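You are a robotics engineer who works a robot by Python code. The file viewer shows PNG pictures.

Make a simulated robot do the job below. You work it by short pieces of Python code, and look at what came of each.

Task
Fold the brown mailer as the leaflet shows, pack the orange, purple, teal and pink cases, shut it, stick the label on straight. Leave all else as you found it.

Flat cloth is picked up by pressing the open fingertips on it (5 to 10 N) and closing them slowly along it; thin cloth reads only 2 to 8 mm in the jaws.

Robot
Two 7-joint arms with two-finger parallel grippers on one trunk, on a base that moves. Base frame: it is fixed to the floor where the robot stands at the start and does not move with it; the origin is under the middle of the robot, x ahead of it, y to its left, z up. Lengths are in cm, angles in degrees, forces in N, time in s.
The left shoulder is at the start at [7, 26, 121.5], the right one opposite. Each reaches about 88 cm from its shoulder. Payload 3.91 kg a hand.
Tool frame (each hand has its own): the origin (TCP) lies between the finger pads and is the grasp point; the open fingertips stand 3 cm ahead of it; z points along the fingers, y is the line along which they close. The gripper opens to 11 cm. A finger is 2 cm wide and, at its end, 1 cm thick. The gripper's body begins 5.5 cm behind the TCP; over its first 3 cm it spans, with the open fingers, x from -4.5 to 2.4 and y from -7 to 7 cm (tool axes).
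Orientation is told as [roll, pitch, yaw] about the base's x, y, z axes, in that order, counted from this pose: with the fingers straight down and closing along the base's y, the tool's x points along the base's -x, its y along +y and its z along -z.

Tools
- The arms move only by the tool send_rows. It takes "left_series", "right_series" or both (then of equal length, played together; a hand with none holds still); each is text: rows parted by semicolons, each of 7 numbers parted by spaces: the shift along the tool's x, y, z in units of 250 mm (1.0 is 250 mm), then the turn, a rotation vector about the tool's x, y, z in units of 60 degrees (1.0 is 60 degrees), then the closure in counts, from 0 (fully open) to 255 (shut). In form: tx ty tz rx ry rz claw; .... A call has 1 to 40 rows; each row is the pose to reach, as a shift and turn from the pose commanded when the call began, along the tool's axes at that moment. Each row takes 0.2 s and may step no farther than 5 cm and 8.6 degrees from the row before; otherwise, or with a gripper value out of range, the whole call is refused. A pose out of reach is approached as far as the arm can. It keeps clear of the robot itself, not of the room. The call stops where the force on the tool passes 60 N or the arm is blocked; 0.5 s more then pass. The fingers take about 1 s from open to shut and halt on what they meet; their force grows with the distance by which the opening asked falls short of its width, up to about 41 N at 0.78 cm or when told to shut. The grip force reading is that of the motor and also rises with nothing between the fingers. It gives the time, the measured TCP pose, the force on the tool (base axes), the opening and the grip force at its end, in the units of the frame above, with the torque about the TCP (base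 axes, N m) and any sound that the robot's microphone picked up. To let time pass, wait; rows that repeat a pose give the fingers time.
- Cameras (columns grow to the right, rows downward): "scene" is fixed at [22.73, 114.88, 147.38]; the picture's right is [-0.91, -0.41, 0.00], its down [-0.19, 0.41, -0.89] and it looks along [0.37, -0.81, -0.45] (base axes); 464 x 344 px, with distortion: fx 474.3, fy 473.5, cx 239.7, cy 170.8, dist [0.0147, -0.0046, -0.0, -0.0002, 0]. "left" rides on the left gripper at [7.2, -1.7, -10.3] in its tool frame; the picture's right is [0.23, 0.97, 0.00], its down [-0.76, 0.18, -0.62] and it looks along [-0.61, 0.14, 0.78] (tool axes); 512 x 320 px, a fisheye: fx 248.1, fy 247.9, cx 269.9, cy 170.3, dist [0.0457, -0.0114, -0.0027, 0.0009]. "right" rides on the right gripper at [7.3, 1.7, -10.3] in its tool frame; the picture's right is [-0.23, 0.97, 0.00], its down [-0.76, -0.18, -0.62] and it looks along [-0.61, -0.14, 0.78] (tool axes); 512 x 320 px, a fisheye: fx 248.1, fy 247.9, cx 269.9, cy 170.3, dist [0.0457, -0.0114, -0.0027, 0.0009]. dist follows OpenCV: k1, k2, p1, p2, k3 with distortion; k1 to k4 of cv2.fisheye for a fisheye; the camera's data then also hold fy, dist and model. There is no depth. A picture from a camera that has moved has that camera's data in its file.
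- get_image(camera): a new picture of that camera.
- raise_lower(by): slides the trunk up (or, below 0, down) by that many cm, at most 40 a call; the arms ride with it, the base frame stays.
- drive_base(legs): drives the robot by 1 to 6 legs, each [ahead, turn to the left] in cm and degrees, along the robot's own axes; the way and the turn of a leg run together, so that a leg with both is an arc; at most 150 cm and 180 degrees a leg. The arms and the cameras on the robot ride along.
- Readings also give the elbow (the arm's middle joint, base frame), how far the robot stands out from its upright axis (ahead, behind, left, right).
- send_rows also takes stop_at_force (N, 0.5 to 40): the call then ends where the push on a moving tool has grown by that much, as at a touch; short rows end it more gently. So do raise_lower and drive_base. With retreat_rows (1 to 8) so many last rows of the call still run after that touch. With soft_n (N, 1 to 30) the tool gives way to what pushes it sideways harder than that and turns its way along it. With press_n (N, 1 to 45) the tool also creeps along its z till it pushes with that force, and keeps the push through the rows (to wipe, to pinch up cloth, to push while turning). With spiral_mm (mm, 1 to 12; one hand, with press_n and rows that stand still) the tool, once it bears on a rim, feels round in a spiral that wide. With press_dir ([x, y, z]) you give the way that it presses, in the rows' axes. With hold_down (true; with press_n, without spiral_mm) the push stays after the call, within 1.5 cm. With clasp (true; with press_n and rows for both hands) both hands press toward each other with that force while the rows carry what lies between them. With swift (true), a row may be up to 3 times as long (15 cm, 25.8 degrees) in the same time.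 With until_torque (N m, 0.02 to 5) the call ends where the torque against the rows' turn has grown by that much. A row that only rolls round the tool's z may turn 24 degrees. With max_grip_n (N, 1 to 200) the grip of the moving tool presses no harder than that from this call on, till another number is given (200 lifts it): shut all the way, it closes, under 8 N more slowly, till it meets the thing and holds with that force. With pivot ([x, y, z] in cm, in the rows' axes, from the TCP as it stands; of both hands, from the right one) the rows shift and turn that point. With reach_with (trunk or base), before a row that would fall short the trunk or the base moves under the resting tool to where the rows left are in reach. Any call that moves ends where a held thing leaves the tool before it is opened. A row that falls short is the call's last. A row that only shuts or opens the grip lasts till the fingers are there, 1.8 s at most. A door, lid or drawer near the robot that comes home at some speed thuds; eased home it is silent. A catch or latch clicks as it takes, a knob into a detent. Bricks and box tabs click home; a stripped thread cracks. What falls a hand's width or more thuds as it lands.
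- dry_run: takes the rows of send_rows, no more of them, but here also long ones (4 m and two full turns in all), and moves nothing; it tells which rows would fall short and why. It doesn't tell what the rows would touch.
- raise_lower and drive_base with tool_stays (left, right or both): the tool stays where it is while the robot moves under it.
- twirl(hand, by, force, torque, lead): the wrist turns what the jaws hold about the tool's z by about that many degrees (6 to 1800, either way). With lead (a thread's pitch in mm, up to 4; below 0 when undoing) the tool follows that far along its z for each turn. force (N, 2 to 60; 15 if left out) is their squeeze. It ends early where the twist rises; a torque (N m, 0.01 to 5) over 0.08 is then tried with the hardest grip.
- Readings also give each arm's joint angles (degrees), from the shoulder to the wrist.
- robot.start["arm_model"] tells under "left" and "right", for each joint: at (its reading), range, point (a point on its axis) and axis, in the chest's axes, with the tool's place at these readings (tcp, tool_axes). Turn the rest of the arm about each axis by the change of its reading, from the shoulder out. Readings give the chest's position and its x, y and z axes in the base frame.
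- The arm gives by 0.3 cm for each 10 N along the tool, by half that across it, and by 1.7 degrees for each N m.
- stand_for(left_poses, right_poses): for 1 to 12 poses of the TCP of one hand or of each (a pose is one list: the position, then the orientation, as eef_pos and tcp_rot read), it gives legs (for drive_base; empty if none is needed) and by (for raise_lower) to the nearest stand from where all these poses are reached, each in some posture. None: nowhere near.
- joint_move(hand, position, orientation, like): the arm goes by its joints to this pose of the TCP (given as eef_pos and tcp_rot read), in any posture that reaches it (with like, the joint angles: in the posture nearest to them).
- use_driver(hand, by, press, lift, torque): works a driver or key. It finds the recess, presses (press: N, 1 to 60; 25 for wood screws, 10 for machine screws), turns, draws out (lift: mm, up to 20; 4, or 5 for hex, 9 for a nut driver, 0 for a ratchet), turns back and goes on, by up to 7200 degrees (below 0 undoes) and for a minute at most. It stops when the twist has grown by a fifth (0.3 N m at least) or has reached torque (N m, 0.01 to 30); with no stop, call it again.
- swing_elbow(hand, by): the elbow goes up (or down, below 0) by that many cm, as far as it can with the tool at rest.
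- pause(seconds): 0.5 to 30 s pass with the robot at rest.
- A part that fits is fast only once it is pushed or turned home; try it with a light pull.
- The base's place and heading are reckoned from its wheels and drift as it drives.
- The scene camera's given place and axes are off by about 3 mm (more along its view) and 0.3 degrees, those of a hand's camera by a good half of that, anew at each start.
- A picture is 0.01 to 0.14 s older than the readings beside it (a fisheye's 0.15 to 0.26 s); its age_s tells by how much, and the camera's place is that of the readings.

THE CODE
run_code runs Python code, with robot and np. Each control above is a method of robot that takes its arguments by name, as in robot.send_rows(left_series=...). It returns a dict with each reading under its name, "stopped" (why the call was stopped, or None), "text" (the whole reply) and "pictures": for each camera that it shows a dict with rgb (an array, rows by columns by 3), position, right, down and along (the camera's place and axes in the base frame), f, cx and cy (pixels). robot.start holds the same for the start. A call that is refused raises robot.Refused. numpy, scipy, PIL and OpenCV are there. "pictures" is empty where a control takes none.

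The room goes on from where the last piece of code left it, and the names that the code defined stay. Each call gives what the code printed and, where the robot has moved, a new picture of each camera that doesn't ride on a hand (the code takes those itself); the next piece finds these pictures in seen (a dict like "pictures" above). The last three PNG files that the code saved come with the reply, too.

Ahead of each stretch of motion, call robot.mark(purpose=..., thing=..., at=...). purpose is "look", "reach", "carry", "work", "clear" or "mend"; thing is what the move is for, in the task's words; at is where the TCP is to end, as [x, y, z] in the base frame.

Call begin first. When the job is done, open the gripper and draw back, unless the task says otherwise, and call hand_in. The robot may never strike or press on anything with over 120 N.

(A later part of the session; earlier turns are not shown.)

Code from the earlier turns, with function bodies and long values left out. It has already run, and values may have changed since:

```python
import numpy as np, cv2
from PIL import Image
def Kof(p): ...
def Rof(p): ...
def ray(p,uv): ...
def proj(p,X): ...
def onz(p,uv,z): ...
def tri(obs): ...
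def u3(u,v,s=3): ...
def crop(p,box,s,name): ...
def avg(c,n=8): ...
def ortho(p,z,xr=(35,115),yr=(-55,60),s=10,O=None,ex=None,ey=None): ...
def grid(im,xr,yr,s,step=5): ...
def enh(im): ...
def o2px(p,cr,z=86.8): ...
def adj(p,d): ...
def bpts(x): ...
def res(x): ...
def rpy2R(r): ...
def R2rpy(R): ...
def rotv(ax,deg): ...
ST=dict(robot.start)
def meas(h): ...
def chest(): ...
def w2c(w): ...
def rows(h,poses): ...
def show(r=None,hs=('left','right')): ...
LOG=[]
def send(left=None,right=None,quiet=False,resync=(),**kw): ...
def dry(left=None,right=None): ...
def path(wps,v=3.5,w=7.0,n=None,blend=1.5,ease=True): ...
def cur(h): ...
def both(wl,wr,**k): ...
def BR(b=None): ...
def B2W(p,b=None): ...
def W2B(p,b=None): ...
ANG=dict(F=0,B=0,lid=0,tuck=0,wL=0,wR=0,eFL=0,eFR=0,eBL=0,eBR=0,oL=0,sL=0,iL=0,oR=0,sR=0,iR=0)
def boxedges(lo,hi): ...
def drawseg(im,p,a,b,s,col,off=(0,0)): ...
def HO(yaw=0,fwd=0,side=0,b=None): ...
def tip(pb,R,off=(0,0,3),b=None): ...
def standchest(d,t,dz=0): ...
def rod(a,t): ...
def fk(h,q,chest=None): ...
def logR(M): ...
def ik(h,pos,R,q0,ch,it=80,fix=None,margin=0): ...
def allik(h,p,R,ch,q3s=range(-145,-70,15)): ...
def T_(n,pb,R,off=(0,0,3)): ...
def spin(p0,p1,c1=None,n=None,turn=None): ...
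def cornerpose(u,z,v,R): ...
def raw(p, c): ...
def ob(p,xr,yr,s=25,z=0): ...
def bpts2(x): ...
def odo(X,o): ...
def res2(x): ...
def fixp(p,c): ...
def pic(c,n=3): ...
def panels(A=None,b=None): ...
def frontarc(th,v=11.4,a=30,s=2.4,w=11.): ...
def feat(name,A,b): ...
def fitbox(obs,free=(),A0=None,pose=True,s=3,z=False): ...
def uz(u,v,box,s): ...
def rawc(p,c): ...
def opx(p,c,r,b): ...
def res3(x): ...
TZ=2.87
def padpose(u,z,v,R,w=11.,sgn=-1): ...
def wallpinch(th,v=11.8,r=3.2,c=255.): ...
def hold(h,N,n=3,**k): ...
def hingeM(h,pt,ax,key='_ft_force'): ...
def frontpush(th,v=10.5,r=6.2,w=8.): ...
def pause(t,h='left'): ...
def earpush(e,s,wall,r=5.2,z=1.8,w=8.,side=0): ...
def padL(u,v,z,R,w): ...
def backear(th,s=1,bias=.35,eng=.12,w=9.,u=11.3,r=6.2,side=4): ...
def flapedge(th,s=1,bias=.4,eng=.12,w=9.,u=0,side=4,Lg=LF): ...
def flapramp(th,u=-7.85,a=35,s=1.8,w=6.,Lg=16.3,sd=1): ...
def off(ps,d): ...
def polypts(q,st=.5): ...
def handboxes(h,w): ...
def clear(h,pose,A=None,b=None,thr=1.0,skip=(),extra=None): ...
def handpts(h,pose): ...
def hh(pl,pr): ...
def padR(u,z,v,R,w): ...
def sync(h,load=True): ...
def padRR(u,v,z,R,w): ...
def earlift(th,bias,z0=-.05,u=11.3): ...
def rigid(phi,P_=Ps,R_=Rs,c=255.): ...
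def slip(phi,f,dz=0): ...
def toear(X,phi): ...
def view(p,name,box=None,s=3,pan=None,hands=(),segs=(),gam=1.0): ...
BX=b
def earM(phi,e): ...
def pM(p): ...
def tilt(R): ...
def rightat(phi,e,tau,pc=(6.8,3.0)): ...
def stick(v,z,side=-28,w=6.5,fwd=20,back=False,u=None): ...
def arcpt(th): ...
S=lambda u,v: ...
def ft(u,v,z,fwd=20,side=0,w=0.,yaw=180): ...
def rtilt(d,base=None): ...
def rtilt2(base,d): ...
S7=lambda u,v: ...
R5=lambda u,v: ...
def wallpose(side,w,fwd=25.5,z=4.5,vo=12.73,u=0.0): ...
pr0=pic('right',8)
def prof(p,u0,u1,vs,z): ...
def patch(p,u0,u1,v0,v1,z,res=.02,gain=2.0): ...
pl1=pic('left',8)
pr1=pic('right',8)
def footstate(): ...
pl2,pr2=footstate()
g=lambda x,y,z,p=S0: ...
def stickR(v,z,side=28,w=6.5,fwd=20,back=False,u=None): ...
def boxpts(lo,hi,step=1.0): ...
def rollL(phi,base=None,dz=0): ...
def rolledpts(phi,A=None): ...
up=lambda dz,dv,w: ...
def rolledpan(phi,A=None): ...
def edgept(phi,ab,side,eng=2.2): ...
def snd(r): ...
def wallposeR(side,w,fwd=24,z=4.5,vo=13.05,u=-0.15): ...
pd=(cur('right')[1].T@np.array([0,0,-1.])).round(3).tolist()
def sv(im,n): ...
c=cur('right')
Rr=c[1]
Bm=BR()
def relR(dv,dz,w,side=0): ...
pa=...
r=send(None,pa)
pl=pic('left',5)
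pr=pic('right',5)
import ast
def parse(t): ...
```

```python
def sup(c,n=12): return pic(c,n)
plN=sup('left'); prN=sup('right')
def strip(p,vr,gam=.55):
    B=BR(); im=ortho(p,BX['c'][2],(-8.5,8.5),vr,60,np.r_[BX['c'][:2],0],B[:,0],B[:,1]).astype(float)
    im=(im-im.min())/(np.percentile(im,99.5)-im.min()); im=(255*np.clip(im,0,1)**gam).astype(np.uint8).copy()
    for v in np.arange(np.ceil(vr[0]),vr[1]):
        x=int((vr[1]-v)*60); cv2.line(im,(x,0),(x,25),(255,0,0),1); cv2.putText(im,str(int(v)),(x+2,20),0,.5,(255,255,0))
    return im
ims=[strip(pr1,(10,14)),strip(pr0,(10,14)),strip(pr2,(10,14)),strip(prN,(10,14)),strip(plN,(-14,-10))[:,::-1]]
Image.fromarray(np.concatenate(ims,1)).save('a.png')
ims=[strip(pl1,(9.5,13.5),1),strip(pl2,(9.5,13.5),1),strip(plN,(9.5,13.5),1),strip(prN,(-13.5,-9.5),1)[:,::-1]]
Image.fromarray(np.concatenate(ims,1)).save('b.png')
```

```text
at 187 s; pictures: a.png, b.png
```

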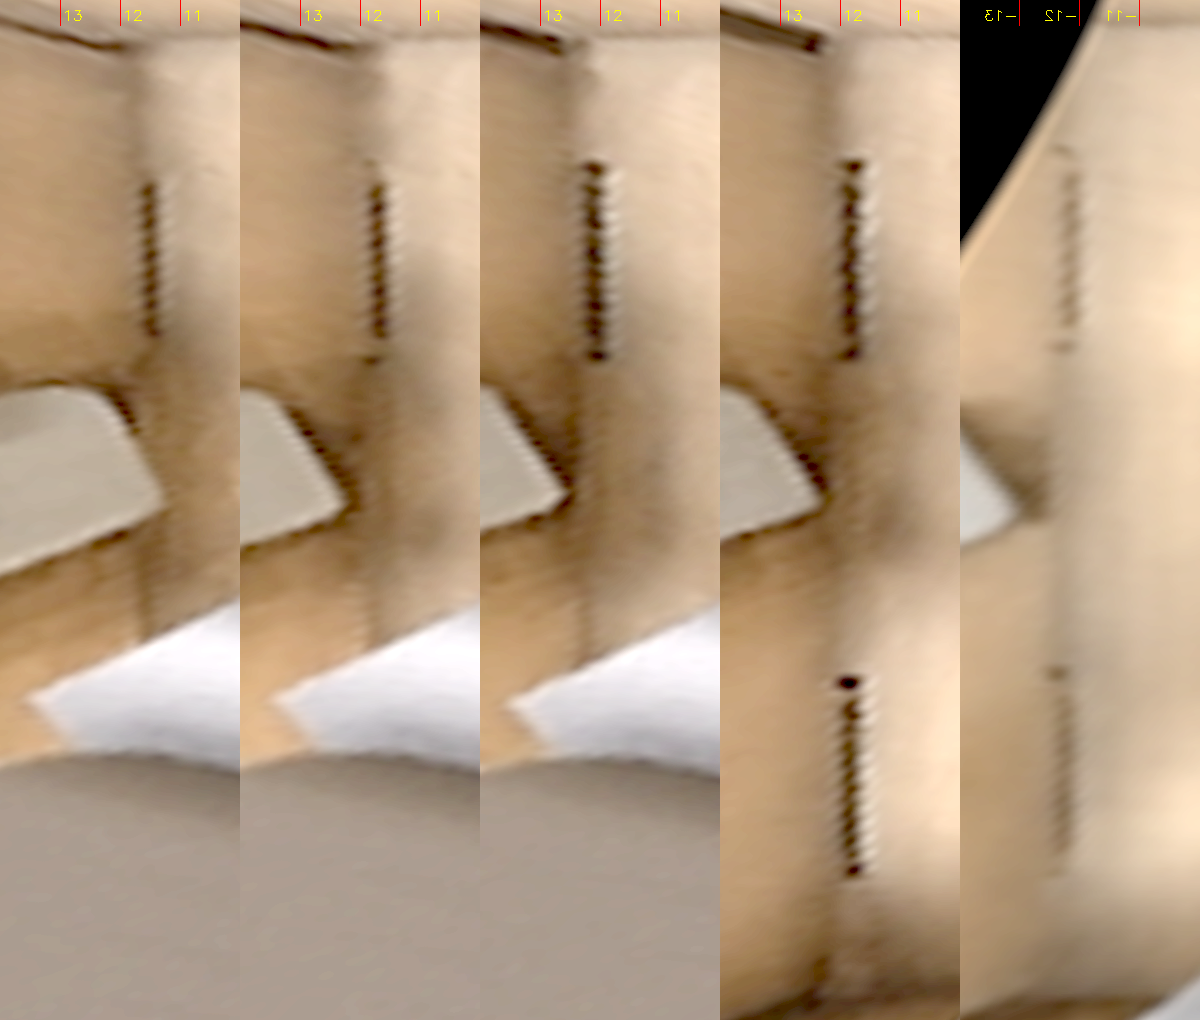

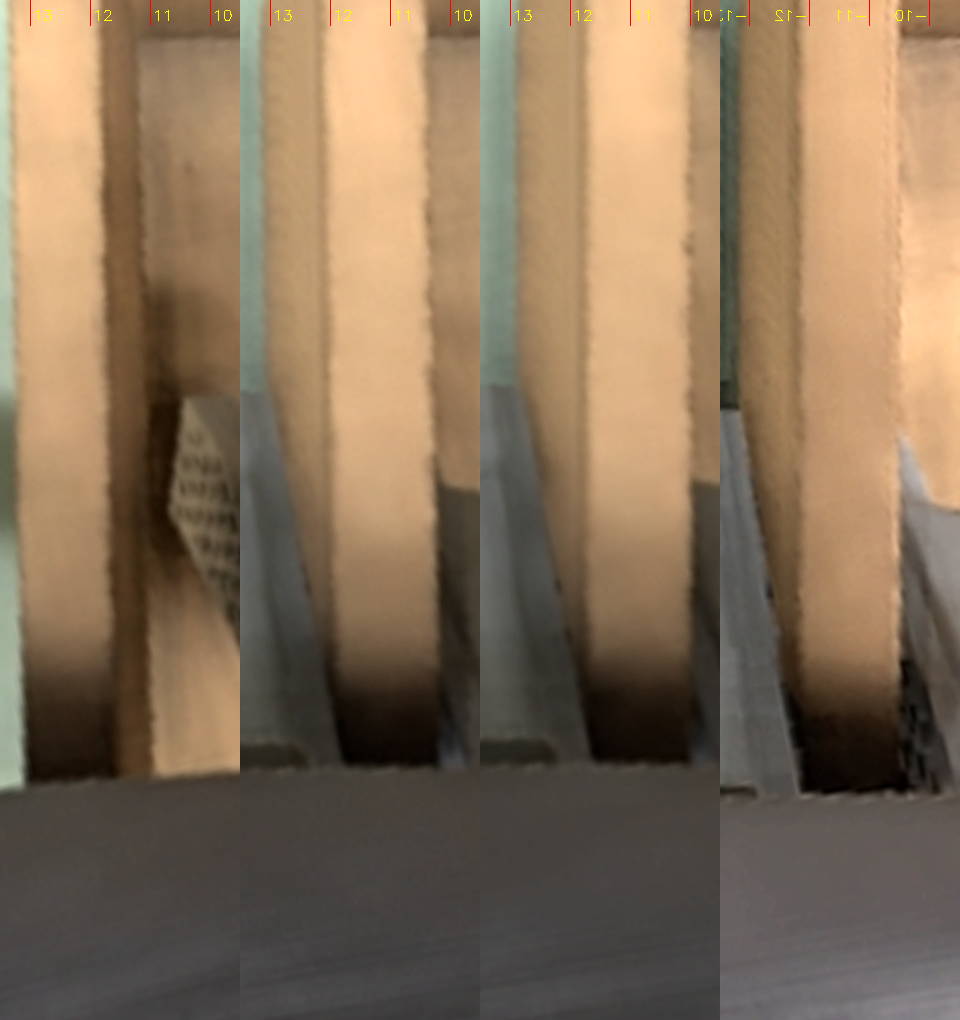

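```python
c=cur('right'); Rr=c[1]
pd=(Rr.T@np.array([0,0,-1.])).round(3).tolist()
pa=[relR(.05,0,.62,.5)]*2+[relR(.1,0,.62,1)]*8
r=send(None,pa,press_n=35,press_dir=pd,resync=('right',)); snd(r); print(W2B(meas('right')[0]),tilt(meas('right')[1]),r.get('right_mean force'))
def bumpz(h):
    P_,R_=meas(h); b=W2B(P_+R_@[-4.6,0,-6.3]); f,s=tilt(R_); v0=12.1 if h=='left' else -12.25
    return round(b[2]+(v0-b[1])*np.tan(np.radians(s)),2)
print('top',bumpz('right'))
plA=sup('left'); prA=sup('right')
ims=[strip(plN,(-14,-10),1.5),strip(plA,(-14,-10),1.5),strip(prA,(10,14))]
Image.fromarray(np.concatenate(ims,1)).save('a.png')
```

```text
t 189.2 stopped: None
right pos [65.1, 3.17, 90.41] rot [1.3, 23.2, -159.7] F [0.8, -0.7, 32.4] T [0.42, 1.06, 0.04] w 0.96 g 17.4 q [99.3, 16.9, -117.8, 110.8, -63.7, -23.5, -2.3]
SOUND: []
[ -0.29 -12.68   3.97] (np.float64(23.215722330340533), np.float64(-1.042308651586393)) [0.83, 0.11, 34.38]
top 7.94
at 190 s; pictures: scene, a.png
```

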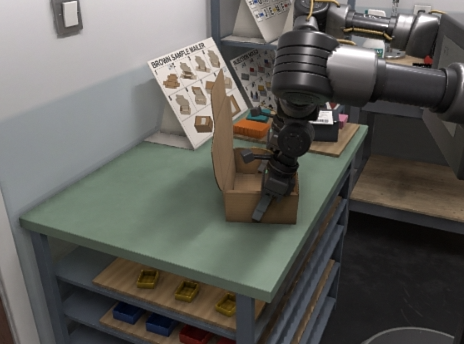

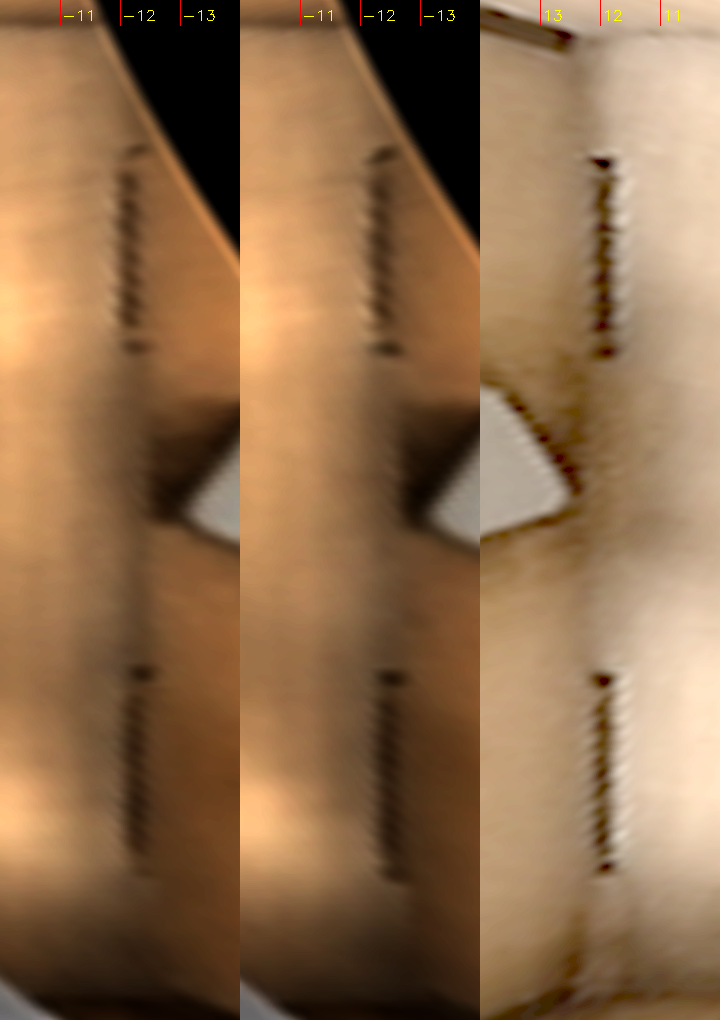

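```python
B=BR()
for t in LOG[-32:]:
    d=parse(t)
    for h in ('left','right'):
        if h+'_eef_pos' not in d: continue
        F=np.array(d[h+'_ft_force'])@B; T=np.array(d[h+'_torque'])@B*100; P_=W2B(np.array(d[h+'_eef_pos']))
        if F[2]<8 or abs(P_[1])<11 or (h=='right' and d['t']<180): continue
        rz=7.9-P_[2]
        ru=(rz*F[0]-T[1])/F[2]; rv=(T[0]+rz*F[1])/F[2]
        f,s=tilt(rpy2R(d[h+'_tcp_rot']))
        print(d['t'],h,'tcp',P_.round(2),'f%.1f s%.1f'%(f,s),'F',F.round(1),'contact u %.1f v %.1f'%(P_[0]+ru,P_[1]+rv),'w',d[h+'_gripper_width'],'g',d[h+'_gripper_force'])
```

```text
134.9 left tcp [-0.17 11.96  5.58] f20.0 s1.1 F [ 2.5 -6.5 10.9] contact u 1.1 v 6.6 w 1.43 g 7.7
138.6 left tcp [-0.09 12.18  5.15] f20.1 s0.8 F [ 0.7  0.4 31.9] contact u 0.1 v 10.0 w 0.86 g 26.1
140.3 left tcp [-0.38 12.27  3.4 ] f17.7 s1.3 F [-1.2 -0.3 27.7] contact u -5.8 v 11.5 w 1.15 g 1.4
143.2 left tcp [-0.29 12.12  3.31] f17.5 s0.6 F [-0.4  0.4 29.1] contact u -5.6 v 9.4 w 0.86 g 41.3
148.0 left tcp [-0.07 12.16  3.28] f17.8 s2.7 F [-0.6  2.3 40.3] contact u -3.2 v 9.7 w 1.14 g 12.3
149.8 left tcp [-0.07 12.15  3.27] f17.6 s2.6 F [-3.4  6.9 37. ] contact u -4.8 v 5.9 w 1.08 g 41.4
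152.9 left tcp [ 0.08 12.3   3.9 ] f24.2 s2.3 F [ 7.4 -0.3 47.8] contact u -5.1 v 11.3 w 1.12 g 6.7
156.9 left tcp [-0.18 12.32  3.89] f23.1 s6.0 F [ 7.7 -1.4 29.1] contact u -5.4 v 9.1 w 1.66 g 4.9
158.5 left tcp [-0.03 12.45  3.95] f24.5 s10.8 F [ 4.5 -4.3 41.4] contact u -6.7 v 9.2 w 2.46 g 8.3
160.1 left tcp [-0.05 12.76  3.92] f24.5 s13.6 F [ 3.9 -1.8 35.7] contact u -6.6 v 11.8 w 5.25 g 0.0
169.9 left tcp [-0.11 12.44  4.  ] f23.2 s0.6 F [ 1.4 -0.3 25.7] contact u -6.4 v 9.6 w 0.88 g 41.2
174.0 left tcp [-0.08 13.14  3.92] f23.7 s-9.6 F [-1.4  0.4 20.9] contact u -6.4 v 13.3 w 0.87 g 41.1
177.2 left tcp [ 0.03 12.43  3.98] f23.3 s1.0 F [-1.4  3.8 28.6] contact u -5.6 v 10.0 w 0.88 g 41.2
180.7 left tcp [-0.07 12.37  3.9 ] f23.3 s0.8 F [ 0.5  0.9 26.9] contact u -6.9 v 8.9 w 0.88 g 41.1
185.1 right tcp [ -0.24 -12.2    4.12] f24.0 s0.6 F [1.2 0.3 8.9] contact u -2.1 v -10.3 w 2.07 g 3.2
187.0 right tcp [ -0.26 -12.49   4.04] f23.8 s-0.7 F [ 0.7 -0.1 23.5] contact u -3.0 v -10.5 w 1.12 g 9.9
189.2 right tcp [ -0.29 -12.68   3.97] f23.2 s-1.0 F [ 0.5 -0.9 32.4] contact u -2.9 v -10.5 w 0.96 g 17.4
at 190 s; pictures: none, as the robot has not moved
```

```python
def tiltabout(h,pivb,side,dfwd=0,w=1.,dv=0,dz=0,base=None,mbase=None):
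    Pm,Rm=mbase or meas(h); p,R,_=base or cur(h); loc=Rm.T@(B2W(pivb)-Pm); piv=p+R@loc
    Q=rotv(BR()@np.array([1.,0,0]),side)@rotv(BR()@np.array([0,-1.,0]),dfwd)
    return (piv+Q@(p-piv)+BR()@np.array([0,dv,dz]),Q@R,w2c(w))
def intip(h,pose):
    p,R,c=pose; w=11*(1-c/255); return W2B(p+R@np.array([0,(1 if h=='left' else -1)*w/2,TZ]))
c=cur('right'); t0=intip('right',(c[0],c[1],w2c(.96))); print(t0)
pa=[]
for s_,df in ((2,.5),(4,1),(6,1.4),(8,1.7),(10,2)):
    q=tiltabout('right',[-6.8,-12.2,7.94],-s_,df,w=.96); dv=t0[1]-intip('right',q)[1]
    w=.96+2*(dv-.12)/np.cos(np.radians(s_+1))
    pa.append(tiltabout('right',[-6.8,-12.2,7.94],-s_,df,w=w)); print(s_,round(w,2),intip('right',pa[-1]).round(2))
pa+=[pa[-1]]*3
dry(None,pa)
r=send(None,pa); snd(r); print(W2B(meas('right')[0]),tilt(meas('right')[1]),r.get('right_mean force'),'top',bumpz('right'))
def loads(h):
    F=np.array(ST[h+'_ft_force'])@BR(); T=np.array(ST[h+'_torque'])@BR()*100; P_,RR=meas(h); P_=W2B(P_); sg=1 if h=='left' else -1
    ti=intip(h,(*meas(h),w2c(ST[h+'_gripper_width'])))
    Tu=T[0]-((sg*12.1-P_[1])*F[2]-(7.9-P_[2])*F[1])   # moment about the top's inner edge
    print('  F',F.round(1),'tip',ti.round(2),'tip push %.1f'%(-sg*Tu/(7.9-ti[2])),'contact u %.1f'%(P_[0]+((7.9-P_[2])*F[0]-T[1])/max(F[2],1)))
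loads('right')
plB=sup('left'); prB=sup('right')
ims=[strip(plA,(-14,-10),1.5),strip(plB,(-14,-10),1.5),strip(prB,(-14,-10),1)]
Image.fromarray(np.concatenate(ims,1)).save('a.png')
```

```text
[  1.08 -12.3    0.45]
2 1.16 [  1.13 -12.42   0.52]
4 1.6 [  1.19 -12.42   0.58]
6 2.03 [  1.23 -12.43   0.62]
8 2.46 [  1.26 -12.43   0.64]
10 2.88 [  1.29 -12.43   0.65]
every row is in reach
t 191.2 stopped: None
right pos [65.32, 2.83, 90.37] rot [12.2, 23.1, -154.3] F [-0.5, 3.7, 24.3] T [0.07, 1.94, 0.35] w 3.04 g 4.5 q [100.2, 10.1, -120.3, 108.6, -71.6, -22.3, 1.0]
SOUND: []
[ -0.19 -13.08   3.93] (np.float64(24.211041908389568), np.float64(-10.596384160187654)) [-0.22, 4.05, 23.92] top 7.75
  F [ 0.8  3.7 24.3] tip [  0.93 -12.07   1.05] tip push 9.0 contact u -7.5
at 191 s; pictures: scene, a.png
```

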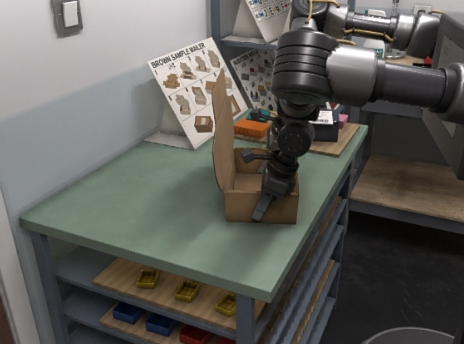

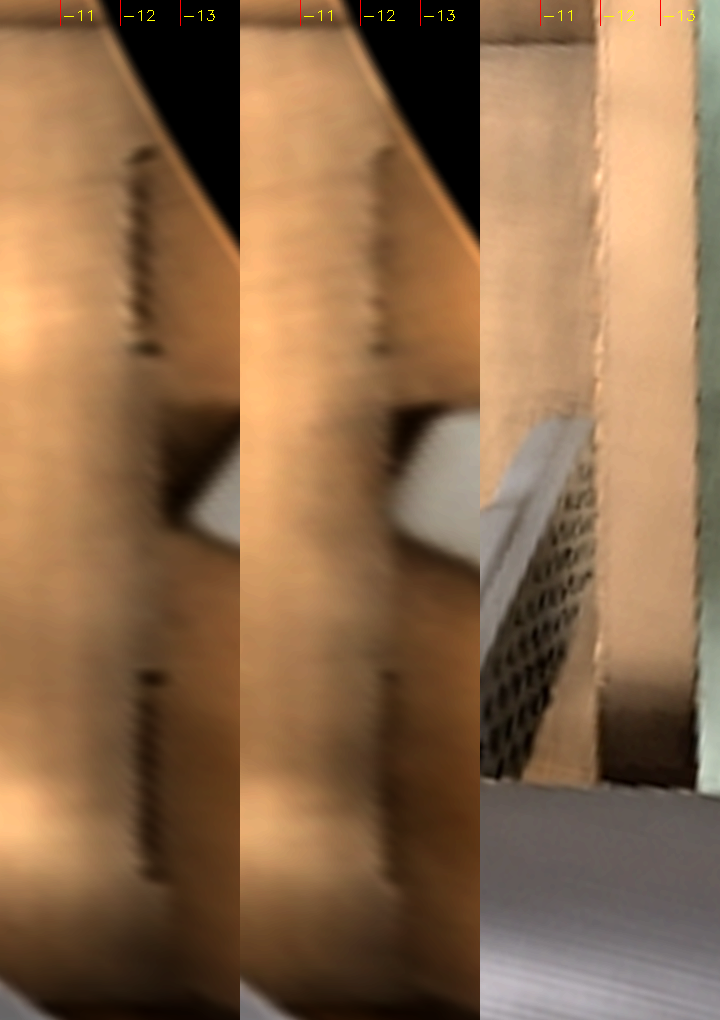

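```python
print(LOG[-1][-700:]); print([k for k in r if k not in parse(LOG[-2])])
q=cur('right'); pd=(q[1].T@np.array([0,0,-1.])).round(3).tolist()
q2=tiltabout('right',[-6.8,-12.2,7.75],0,1.5,w=2.88)
r=send(None,[q2]*9,press_n=42,press_dir=pd,resync=('right',)); snd(r); print('top',bumpz('right')); loads('right'); print([k for k in r if k not in parse(LOG[-2])])
plC=sup('left'); prC=sup('right')
ims=[strip(plA,(-14,-10),1.5),strip(plB,(-14,-10),1.5),strip(plC,(-14,-10),1.5),strip(prC,(-14,-10),1)]
Image.fromarray(np.concatenate(ims,1)).save('a.png')
```

```text
42.68, 128.05]
right_eef_pos: [65.32, 2.83, 90.37]
right_tcp_rot: [12.2, 23.1, -154.3]
right_ft_force: [-0.5, 3.7, 24.3]
right_mean force: [-0.22, 4.05, 23.92]
right_torque: [0.07, 1.94, 0.35]
right_gripper_width: 3.04
right_gripper_force: 4.5
right_joint angles: [100.2, 10.1, -120.3, 108.6, -71.6, -22.3, 1.0]
right_elbow: [61.02, -15.52, 126.45]
right joints allow a turn about the tool's z of: [170.0, -180.0]
trunk travel left (down, up): [-72.4, 21.6]
robot x, y, heading: [10.24, 1.78, 16.2]
stands out: [58.1, 28.4, 37.7, 37.0]
chest position: [9.88, 1.35, 121.24]
chest axes: [[0.9614, 0.2752, 0.0018], [-0.2751, 0.9614, -0.0009], [-0.002, 0.0003, 1.0]]
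stops so far: 1, the hardest at 63 N
['stopped', 'text', 'pictures']
t 193.2 stopped: None
right pos [65.29, 2.73, 90.09] rot [12.1, 23.4, -154.2] F [0.2, 1.5, 42.8] T [-0.11, 2.66, 0.43] w 3.01 g 3.4 q [100.0, 10.2, -120.3, 108.6, -71.4, -22.9, 0.8]
SOUND: []
top 7.41
  F [ 0.7  1.3 42.8] tip [  0.88 -12.16   0.79] tip push 5.4 contact u -6.1
['stopped', 'text', 'pictures']
at 193 s; pictures: scene, a.png
```

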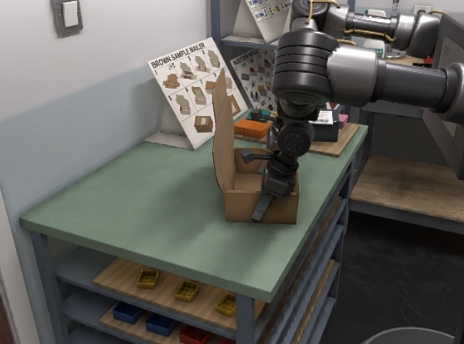

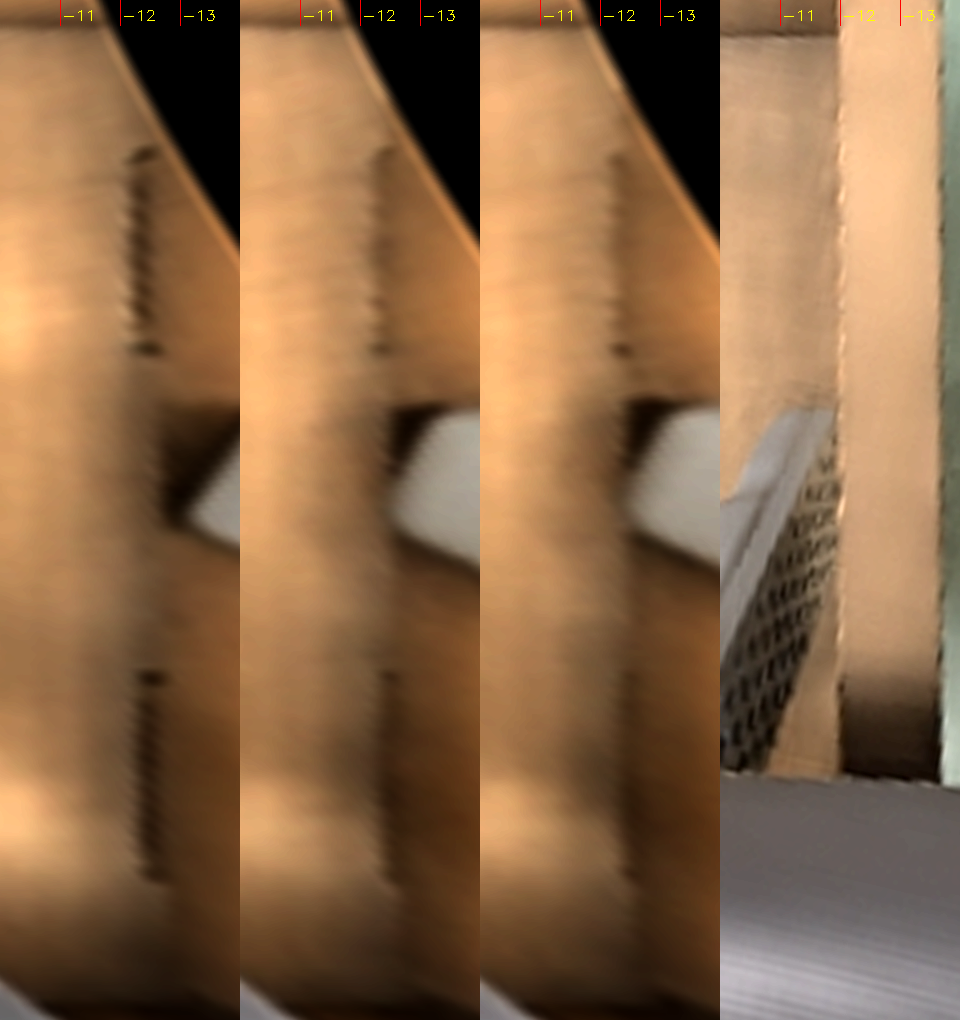

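```python
c=cur('right'); Pm,Rm=meas('right')
top=(Pm+BR()@np.array([0,.1,1.0]),HO(180,24,-8),w2c(4.2))
pa=[(c[0],c[1],w2c(4.2))]*2+path([(c[0],c[1],w2c(4.2)),top],n=5,ease=False)+[top]
robot.mark(purpose='clear',thing='right inner wall of the brown mailer',at=top[0].round(1).tolist())
r=send(None,pa); snd(r); loads('right'); show(None,['left'])
plD=sup('left'); prD=sup('right')
ims=[strip(plA,(-14,-10),1.5),strip(plC,(-14,-10),1.5),strip(plD,(-14,-10),1.5),strip(prD,(-14,-10),1),strip(prD,(10,14))]
Image.fromarray(np.concatenate(ims,1)).save('a.png')
```

```text
t 195.8 stopped: None
right pos [65.32, 2.52, 90.59] rot [8.8, 23.4, -157.3] F [-0.2, 0.5, -0.4] T [-0.01, -0.02, 0.01] w 4.23 g 0.0 q [100.3, 12.5, -119.1, 110.0, -70.4, -22.7, 1.9]
SOUND: []
  F [-0.   0.5 -0.4] tip [  0.86 -11.65   1.25] tip push 0.1 contact u 1.2
t 195.8 stopped: None
left pos [57.17, 26.9, 90.37] rot [-0.4, 22.5, -161.0] F [-0.4, 0.4, 6.0] T [-0.4, 0.51, 0.01] w 0.87 g 40.5 q [102.2, 10.7, -121.7, 111.3, -63.2, -20.8, 11.5]
at 196 s; pictures: scene, a.png
```

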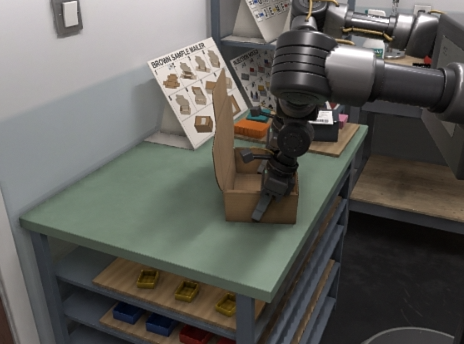

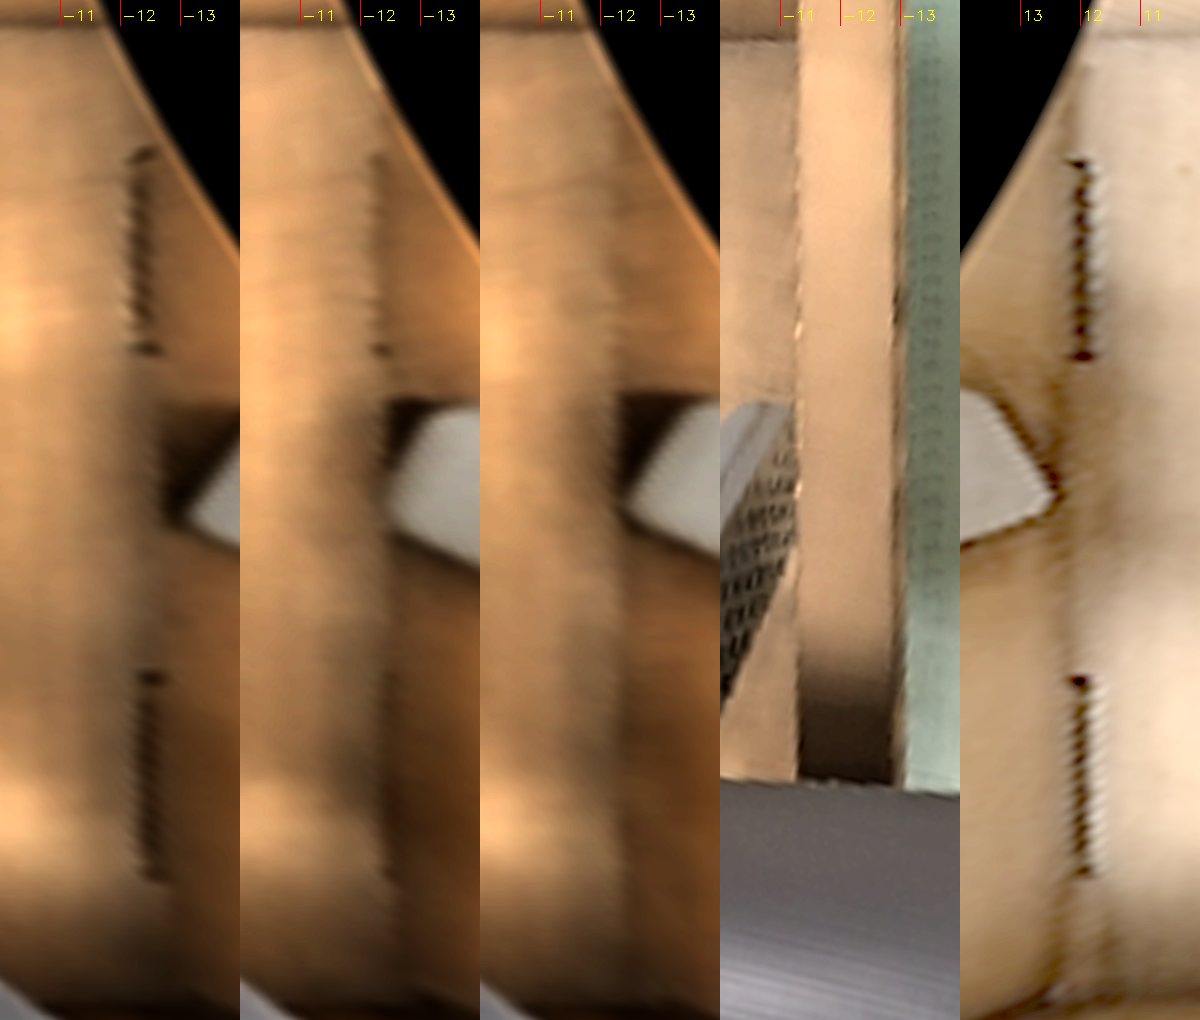

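```python
print(sorted(r.keys())); print(r['pictures'].keys())
ps=pic('scene',8)
A=dict(oR=90,sR=90,iR=90)
ANG.update(A)
view(ps,'a.png',(195,55,325,235),6,panels(dict(B=88,lid=-2)))
view(plD,'b.png',s=3); view(prD,'c.png',s=3);
```

```text
['chest axes', 'chest position', 'left_eef_pos', 'left_elbow', 'left_ft_force', 'left_gripper_force', 'left_gripper_width', 'left_joint angles', 'left_tcp_rot', 'left_torque', 'pictures', "right joints allow a turn about the tool's z of", 'right_eef_pos', 'right_elbow', 'right_ft_force', 'right_gripper_force', 'right_gripper_width', 'right_joint angles', 'right_tcp_rot', 'right_torque', 'robot x, y, heading', 'stands out', 'stopped', 'stops so far', 't', 'text', 'trunk travel left (down, up)']
dict_keys([])
at 196 s; pictures: a.png, b.png, c.png
```

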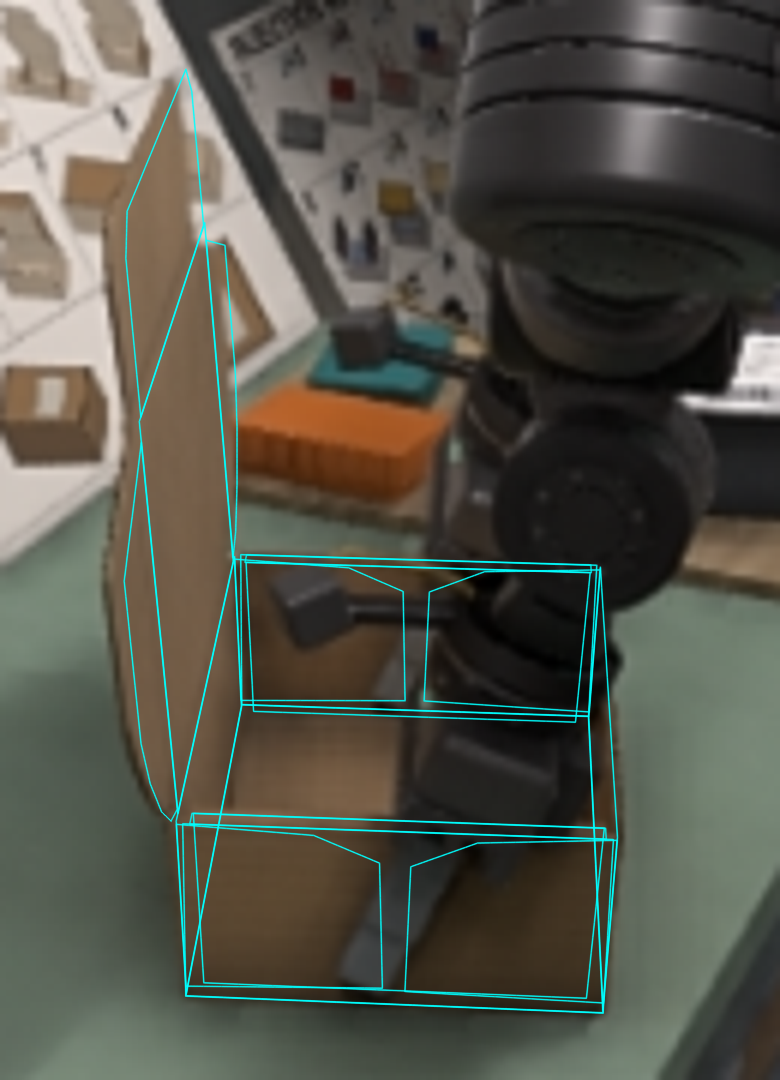

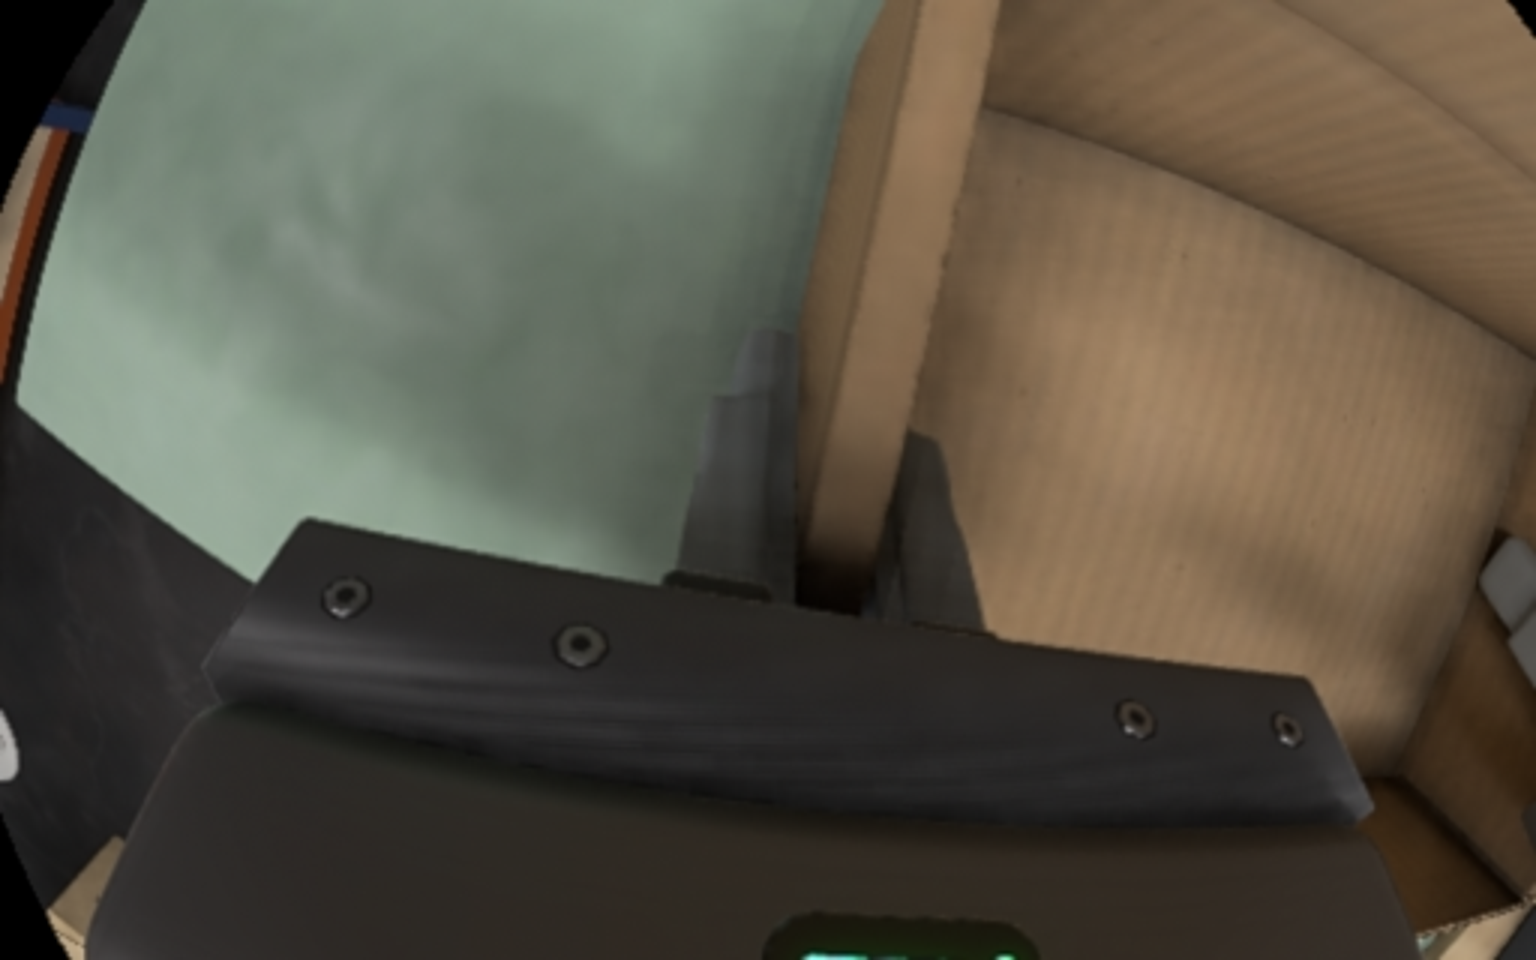

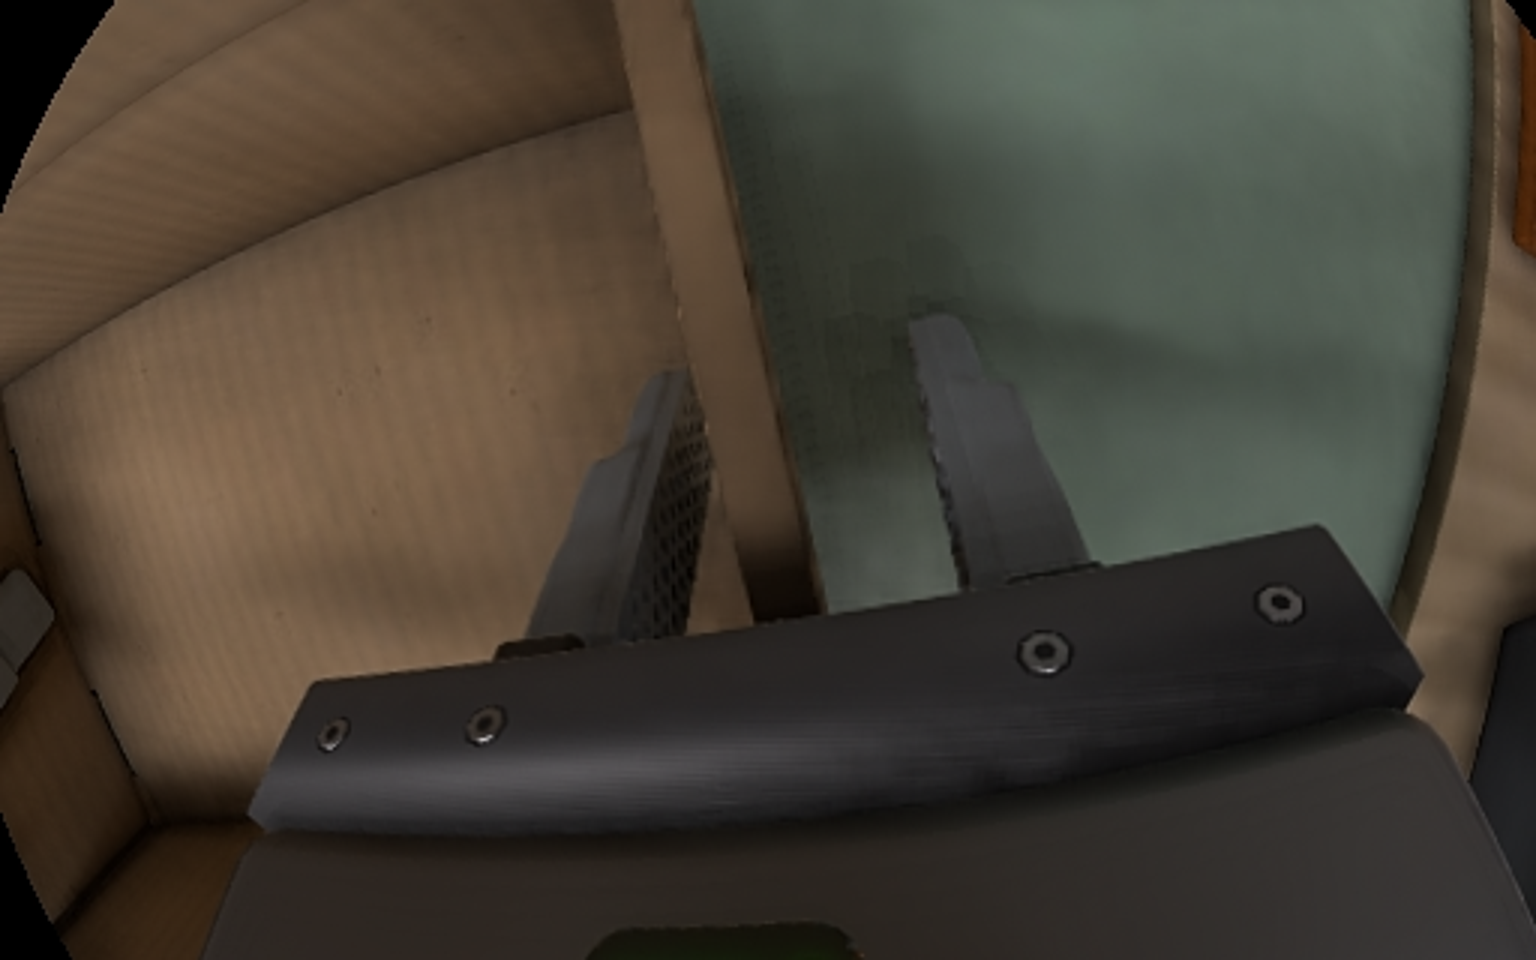

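```python
sync('left'); c=cur('left'); print(W2B(c[0]),W2B(meas('left')[0]),tilt(c[1]))
t0=intip('left',(c[0],c[1],w2c(.87))); print(t0)
pa=[]
for s_,df,dz,push in ((.5,1,-.25,.1),(2.3,2,-.45,.13),(4.3,3,-.55,.15),(6.3,3.7,-.6,.15),(8.3,4.3,-.62,.15),(10.3,4.8,-.65,.15)):
    q=tiltabout('left',[-6.6,12.0,7.95],s_,df,w=.87); dv=intip('left',q)[1]-t0[1]
    w=.87+2*(dv-push)/np.cos(np.radians(s_))
    pa.append(tiltabout('left',[-6.6,12.0,7.95],s_,df,w=w,dz=dz)); print(s_,round(w,2),intip('left',pa[-1]).round(2))
pa+=[pa[-1]]*2
dry(pa)
robot.mark(purpose='work',thing='left inner wall of the brown mailer',at=pa[-1][0].round(1).tolist())
r=send(pa); snd(r); print(W2B(meas('left')[0]),tilt(meas('left')[1]),'top',bumpz('left')); loads('left')
plE=sup('left'); prE=sup('right')
ims=[strip(prD,(10,14)),strip(prE,(10,14)),strip(plE,(10,14),1)]
Image.fromarray(np.concatenate(ims,1)).save('a.png')
```

```text
[ 0.17 12.33  3.76] [ 0.13 12.33  3.93] (np.float64(23.547110068043384), np.float64(0.60295769082371))
[ 1.31 11.92  1.13]
0.5 0.78 [ 1.42 12.02  1.02]
2.3 1.11 [ 1.53 12.05  0.95]
4.3 1.49 [ 1.64 12.07  0.99]
6.3 1.89 [ 1.71 12.07  1.02]
8.3 2.29 [ 1.77 12.07  1.06]
10.3 2.69 [ 1.83 12.07  1.07]
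every row is in reach
t 197.5 stopped: None
left pos [57.26, 27.32, 90.8] rot [-11.5, 25.6, -166.6] F [0.3, -0.3, 15.6] T [-0.51, 0.83, -0.13] w 2.71 g 0.7 q [103.4, 3.4, -124.1, 109.5, -71.3, -20.3, 15.6]
SOUND: []
[ 0.35 12.7   4.36] (np.float64(26.573011210238676), np.float64(9.87077142532339)) top 7.93
  F [ 0.2 -0.4 15.6] tip [ 1.6  11.81  1.58] tip push 2.0 contact u -5.7
at 198 s; pictures: scene, a.png
```

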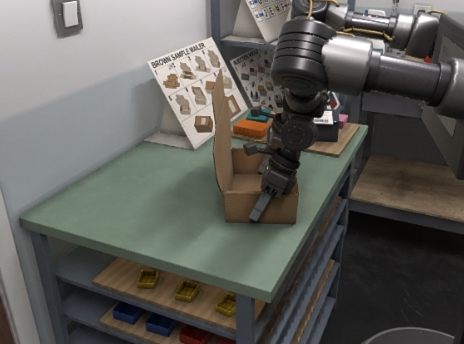

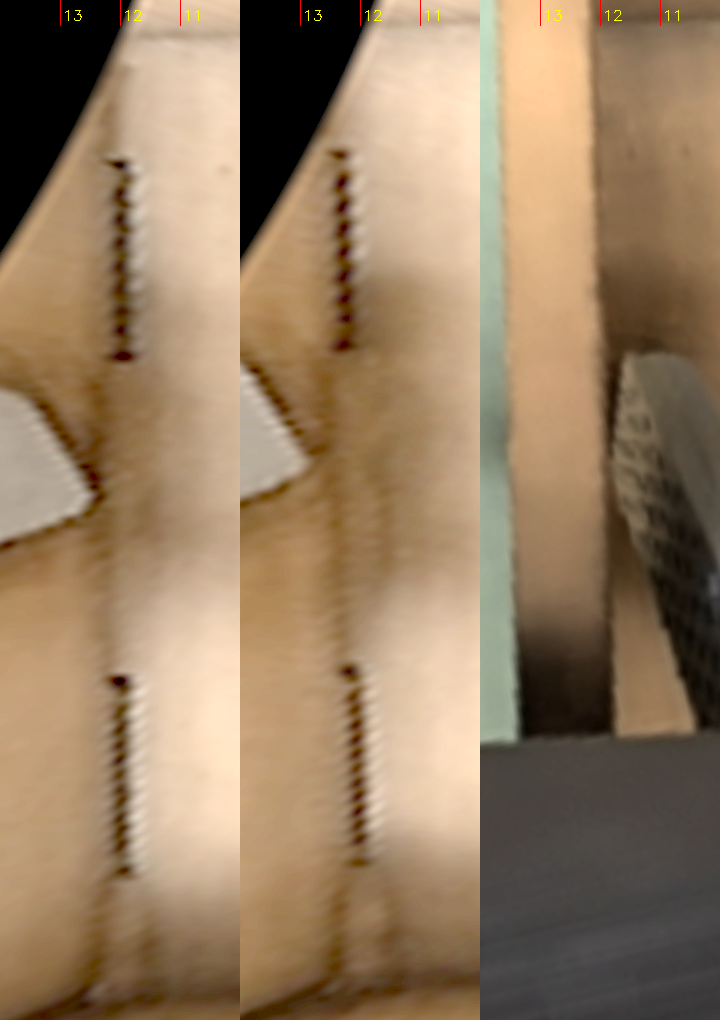

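```python
c=cur('left')
def rel(c,dv=0,dz=0,w=None,du=0): return (c[0]+BR()@np.array([du,dv,dz]),c[1],c[2] if w is None else w2c(w))
pa=[rel(c,0,-.2),rel(c,0,-.3,2.35),rel(c,0,-.35,2.0),rel(c,0,-.5,2.0),rel(c,0,-.7,2.0),rel(c,0,-.9,2.0),rel(c,0,-.95,2.0),rel(c,0,-.95,2.0)]
r=send(pa); snd(r); print(W2B(meas('left')[0]),tilt(meas('left')[1]),'top',bumpz('left')); loads('left'); show(None,['right'])
plF=sup('left'); prF=sup('right')
ims=[strip(prE,(10,14)),strip(prF,(10,14)),strip(plF,(10,14),1)]
Image.fromarray(np.concatenate(ims,1)).save('a.png')
```

```text
t 199.9 stopped: None
left pos [57.27, 27.29, 90.34] rot [-11.5, 24.7, -165.9] F [0.1, -1.6, 26.5] T [-1.09, 1.64, 0.16] w 1.99 g 7.7 q [102.7, 3.4, -124.0, 108.3, -71.0, -19.4, 14.8]
SOUND: ['heard: click, click']
[ 0.35 12.67  3.9 ] (np.float64(25.58362469115787), np.float64(10.216789369175615)) top 7.6
  F [-0.4 -1.5 26.5] tip [ 1.57 12.15  1.16] tip push 5.8 contact u -6.9
t 199.9 stopped: None
right pos [65.28, 2.48, 90.62] rot [8.8, 23.1, -157.3] F [-0.1, 0.7, -0.4] T [0.01, 0.02, 0.0] w 4.2 g 1.0 q [100.2, 12.5, -119.0, 109.5, -70.2, -22.2, 1.3]
at 200 s; pictures: scene, a.png
```

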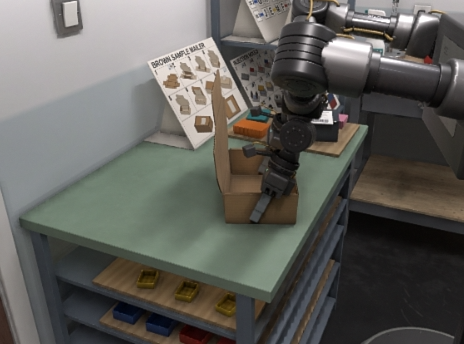

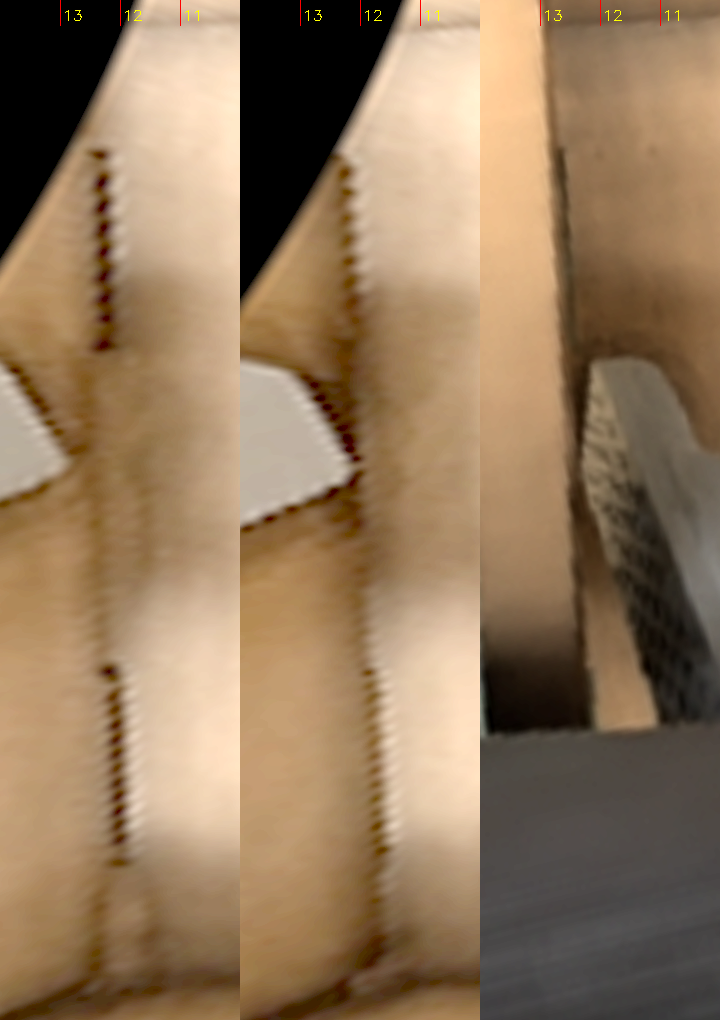

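```python
def o2(p,ur,vr,z,s=60,gam=1.0):
    B=BR(); im=ortho(p,BX['c'][2]+z,ur,vr,s,np.r_[BX['c'][:2],0],B[:,0],B[:,1]).astype(float)
    im=(im-im.min())/(np.percentile(im,99.5)-im.min()); im=(255*np.clip(im,0,1)**gam).astype(np.uint8).copy()
    st=1 if s>=30 else 2 if s>=15 else 5
    for v in np.arange(np.ceil(vr[0]/st)*st,vr[1],st):
        x=int((vr[1]-v)*s); cv2.line(im,(x,0),(x,12),(255,0,0),1); cv2.putText(im,str(int(v)),(x+2,24),0,.45,(255,255,0))
        for u in np.arange(np.ceil(ur[0]/st)*st,ur[1],st): cv2.circle(im,(x,int((ur[1]-u)*s)),1,(255,0,0),-1)
    for u in np.arange(np.ceil(ur[0]/st)*st,ur[1],st):
        y=int((ur[1]-u)*s); cv2.line(im,(0,y),(12,y),(255,0,0),1); cv2.putText(im,str(int(u)),(14,y+4),0,.45,(255,255,0))
    return im
Image.fromarray(np.concatenate([o2(plF,(-3,9),(10,15),7.75),o2(prF,(-3,9),(-15,-10),7.8),o2(prD,(-3,9),(-15,-10),7.8)],1)).save('a.png')
Image.fromarray(np.concatenate([o2(plF,(-10,10),(-14,14),0,30),o2(prF,(-10,10),(-14,14),0,30)],0)).save('b.png')
print(W2B(plF['position']),W2B(prF['position']))
```

```text
[ 2.48 12.27 16.58] [  1.98 -13.5   16.62]
at 200 s; pictures: a.png, b.png
```

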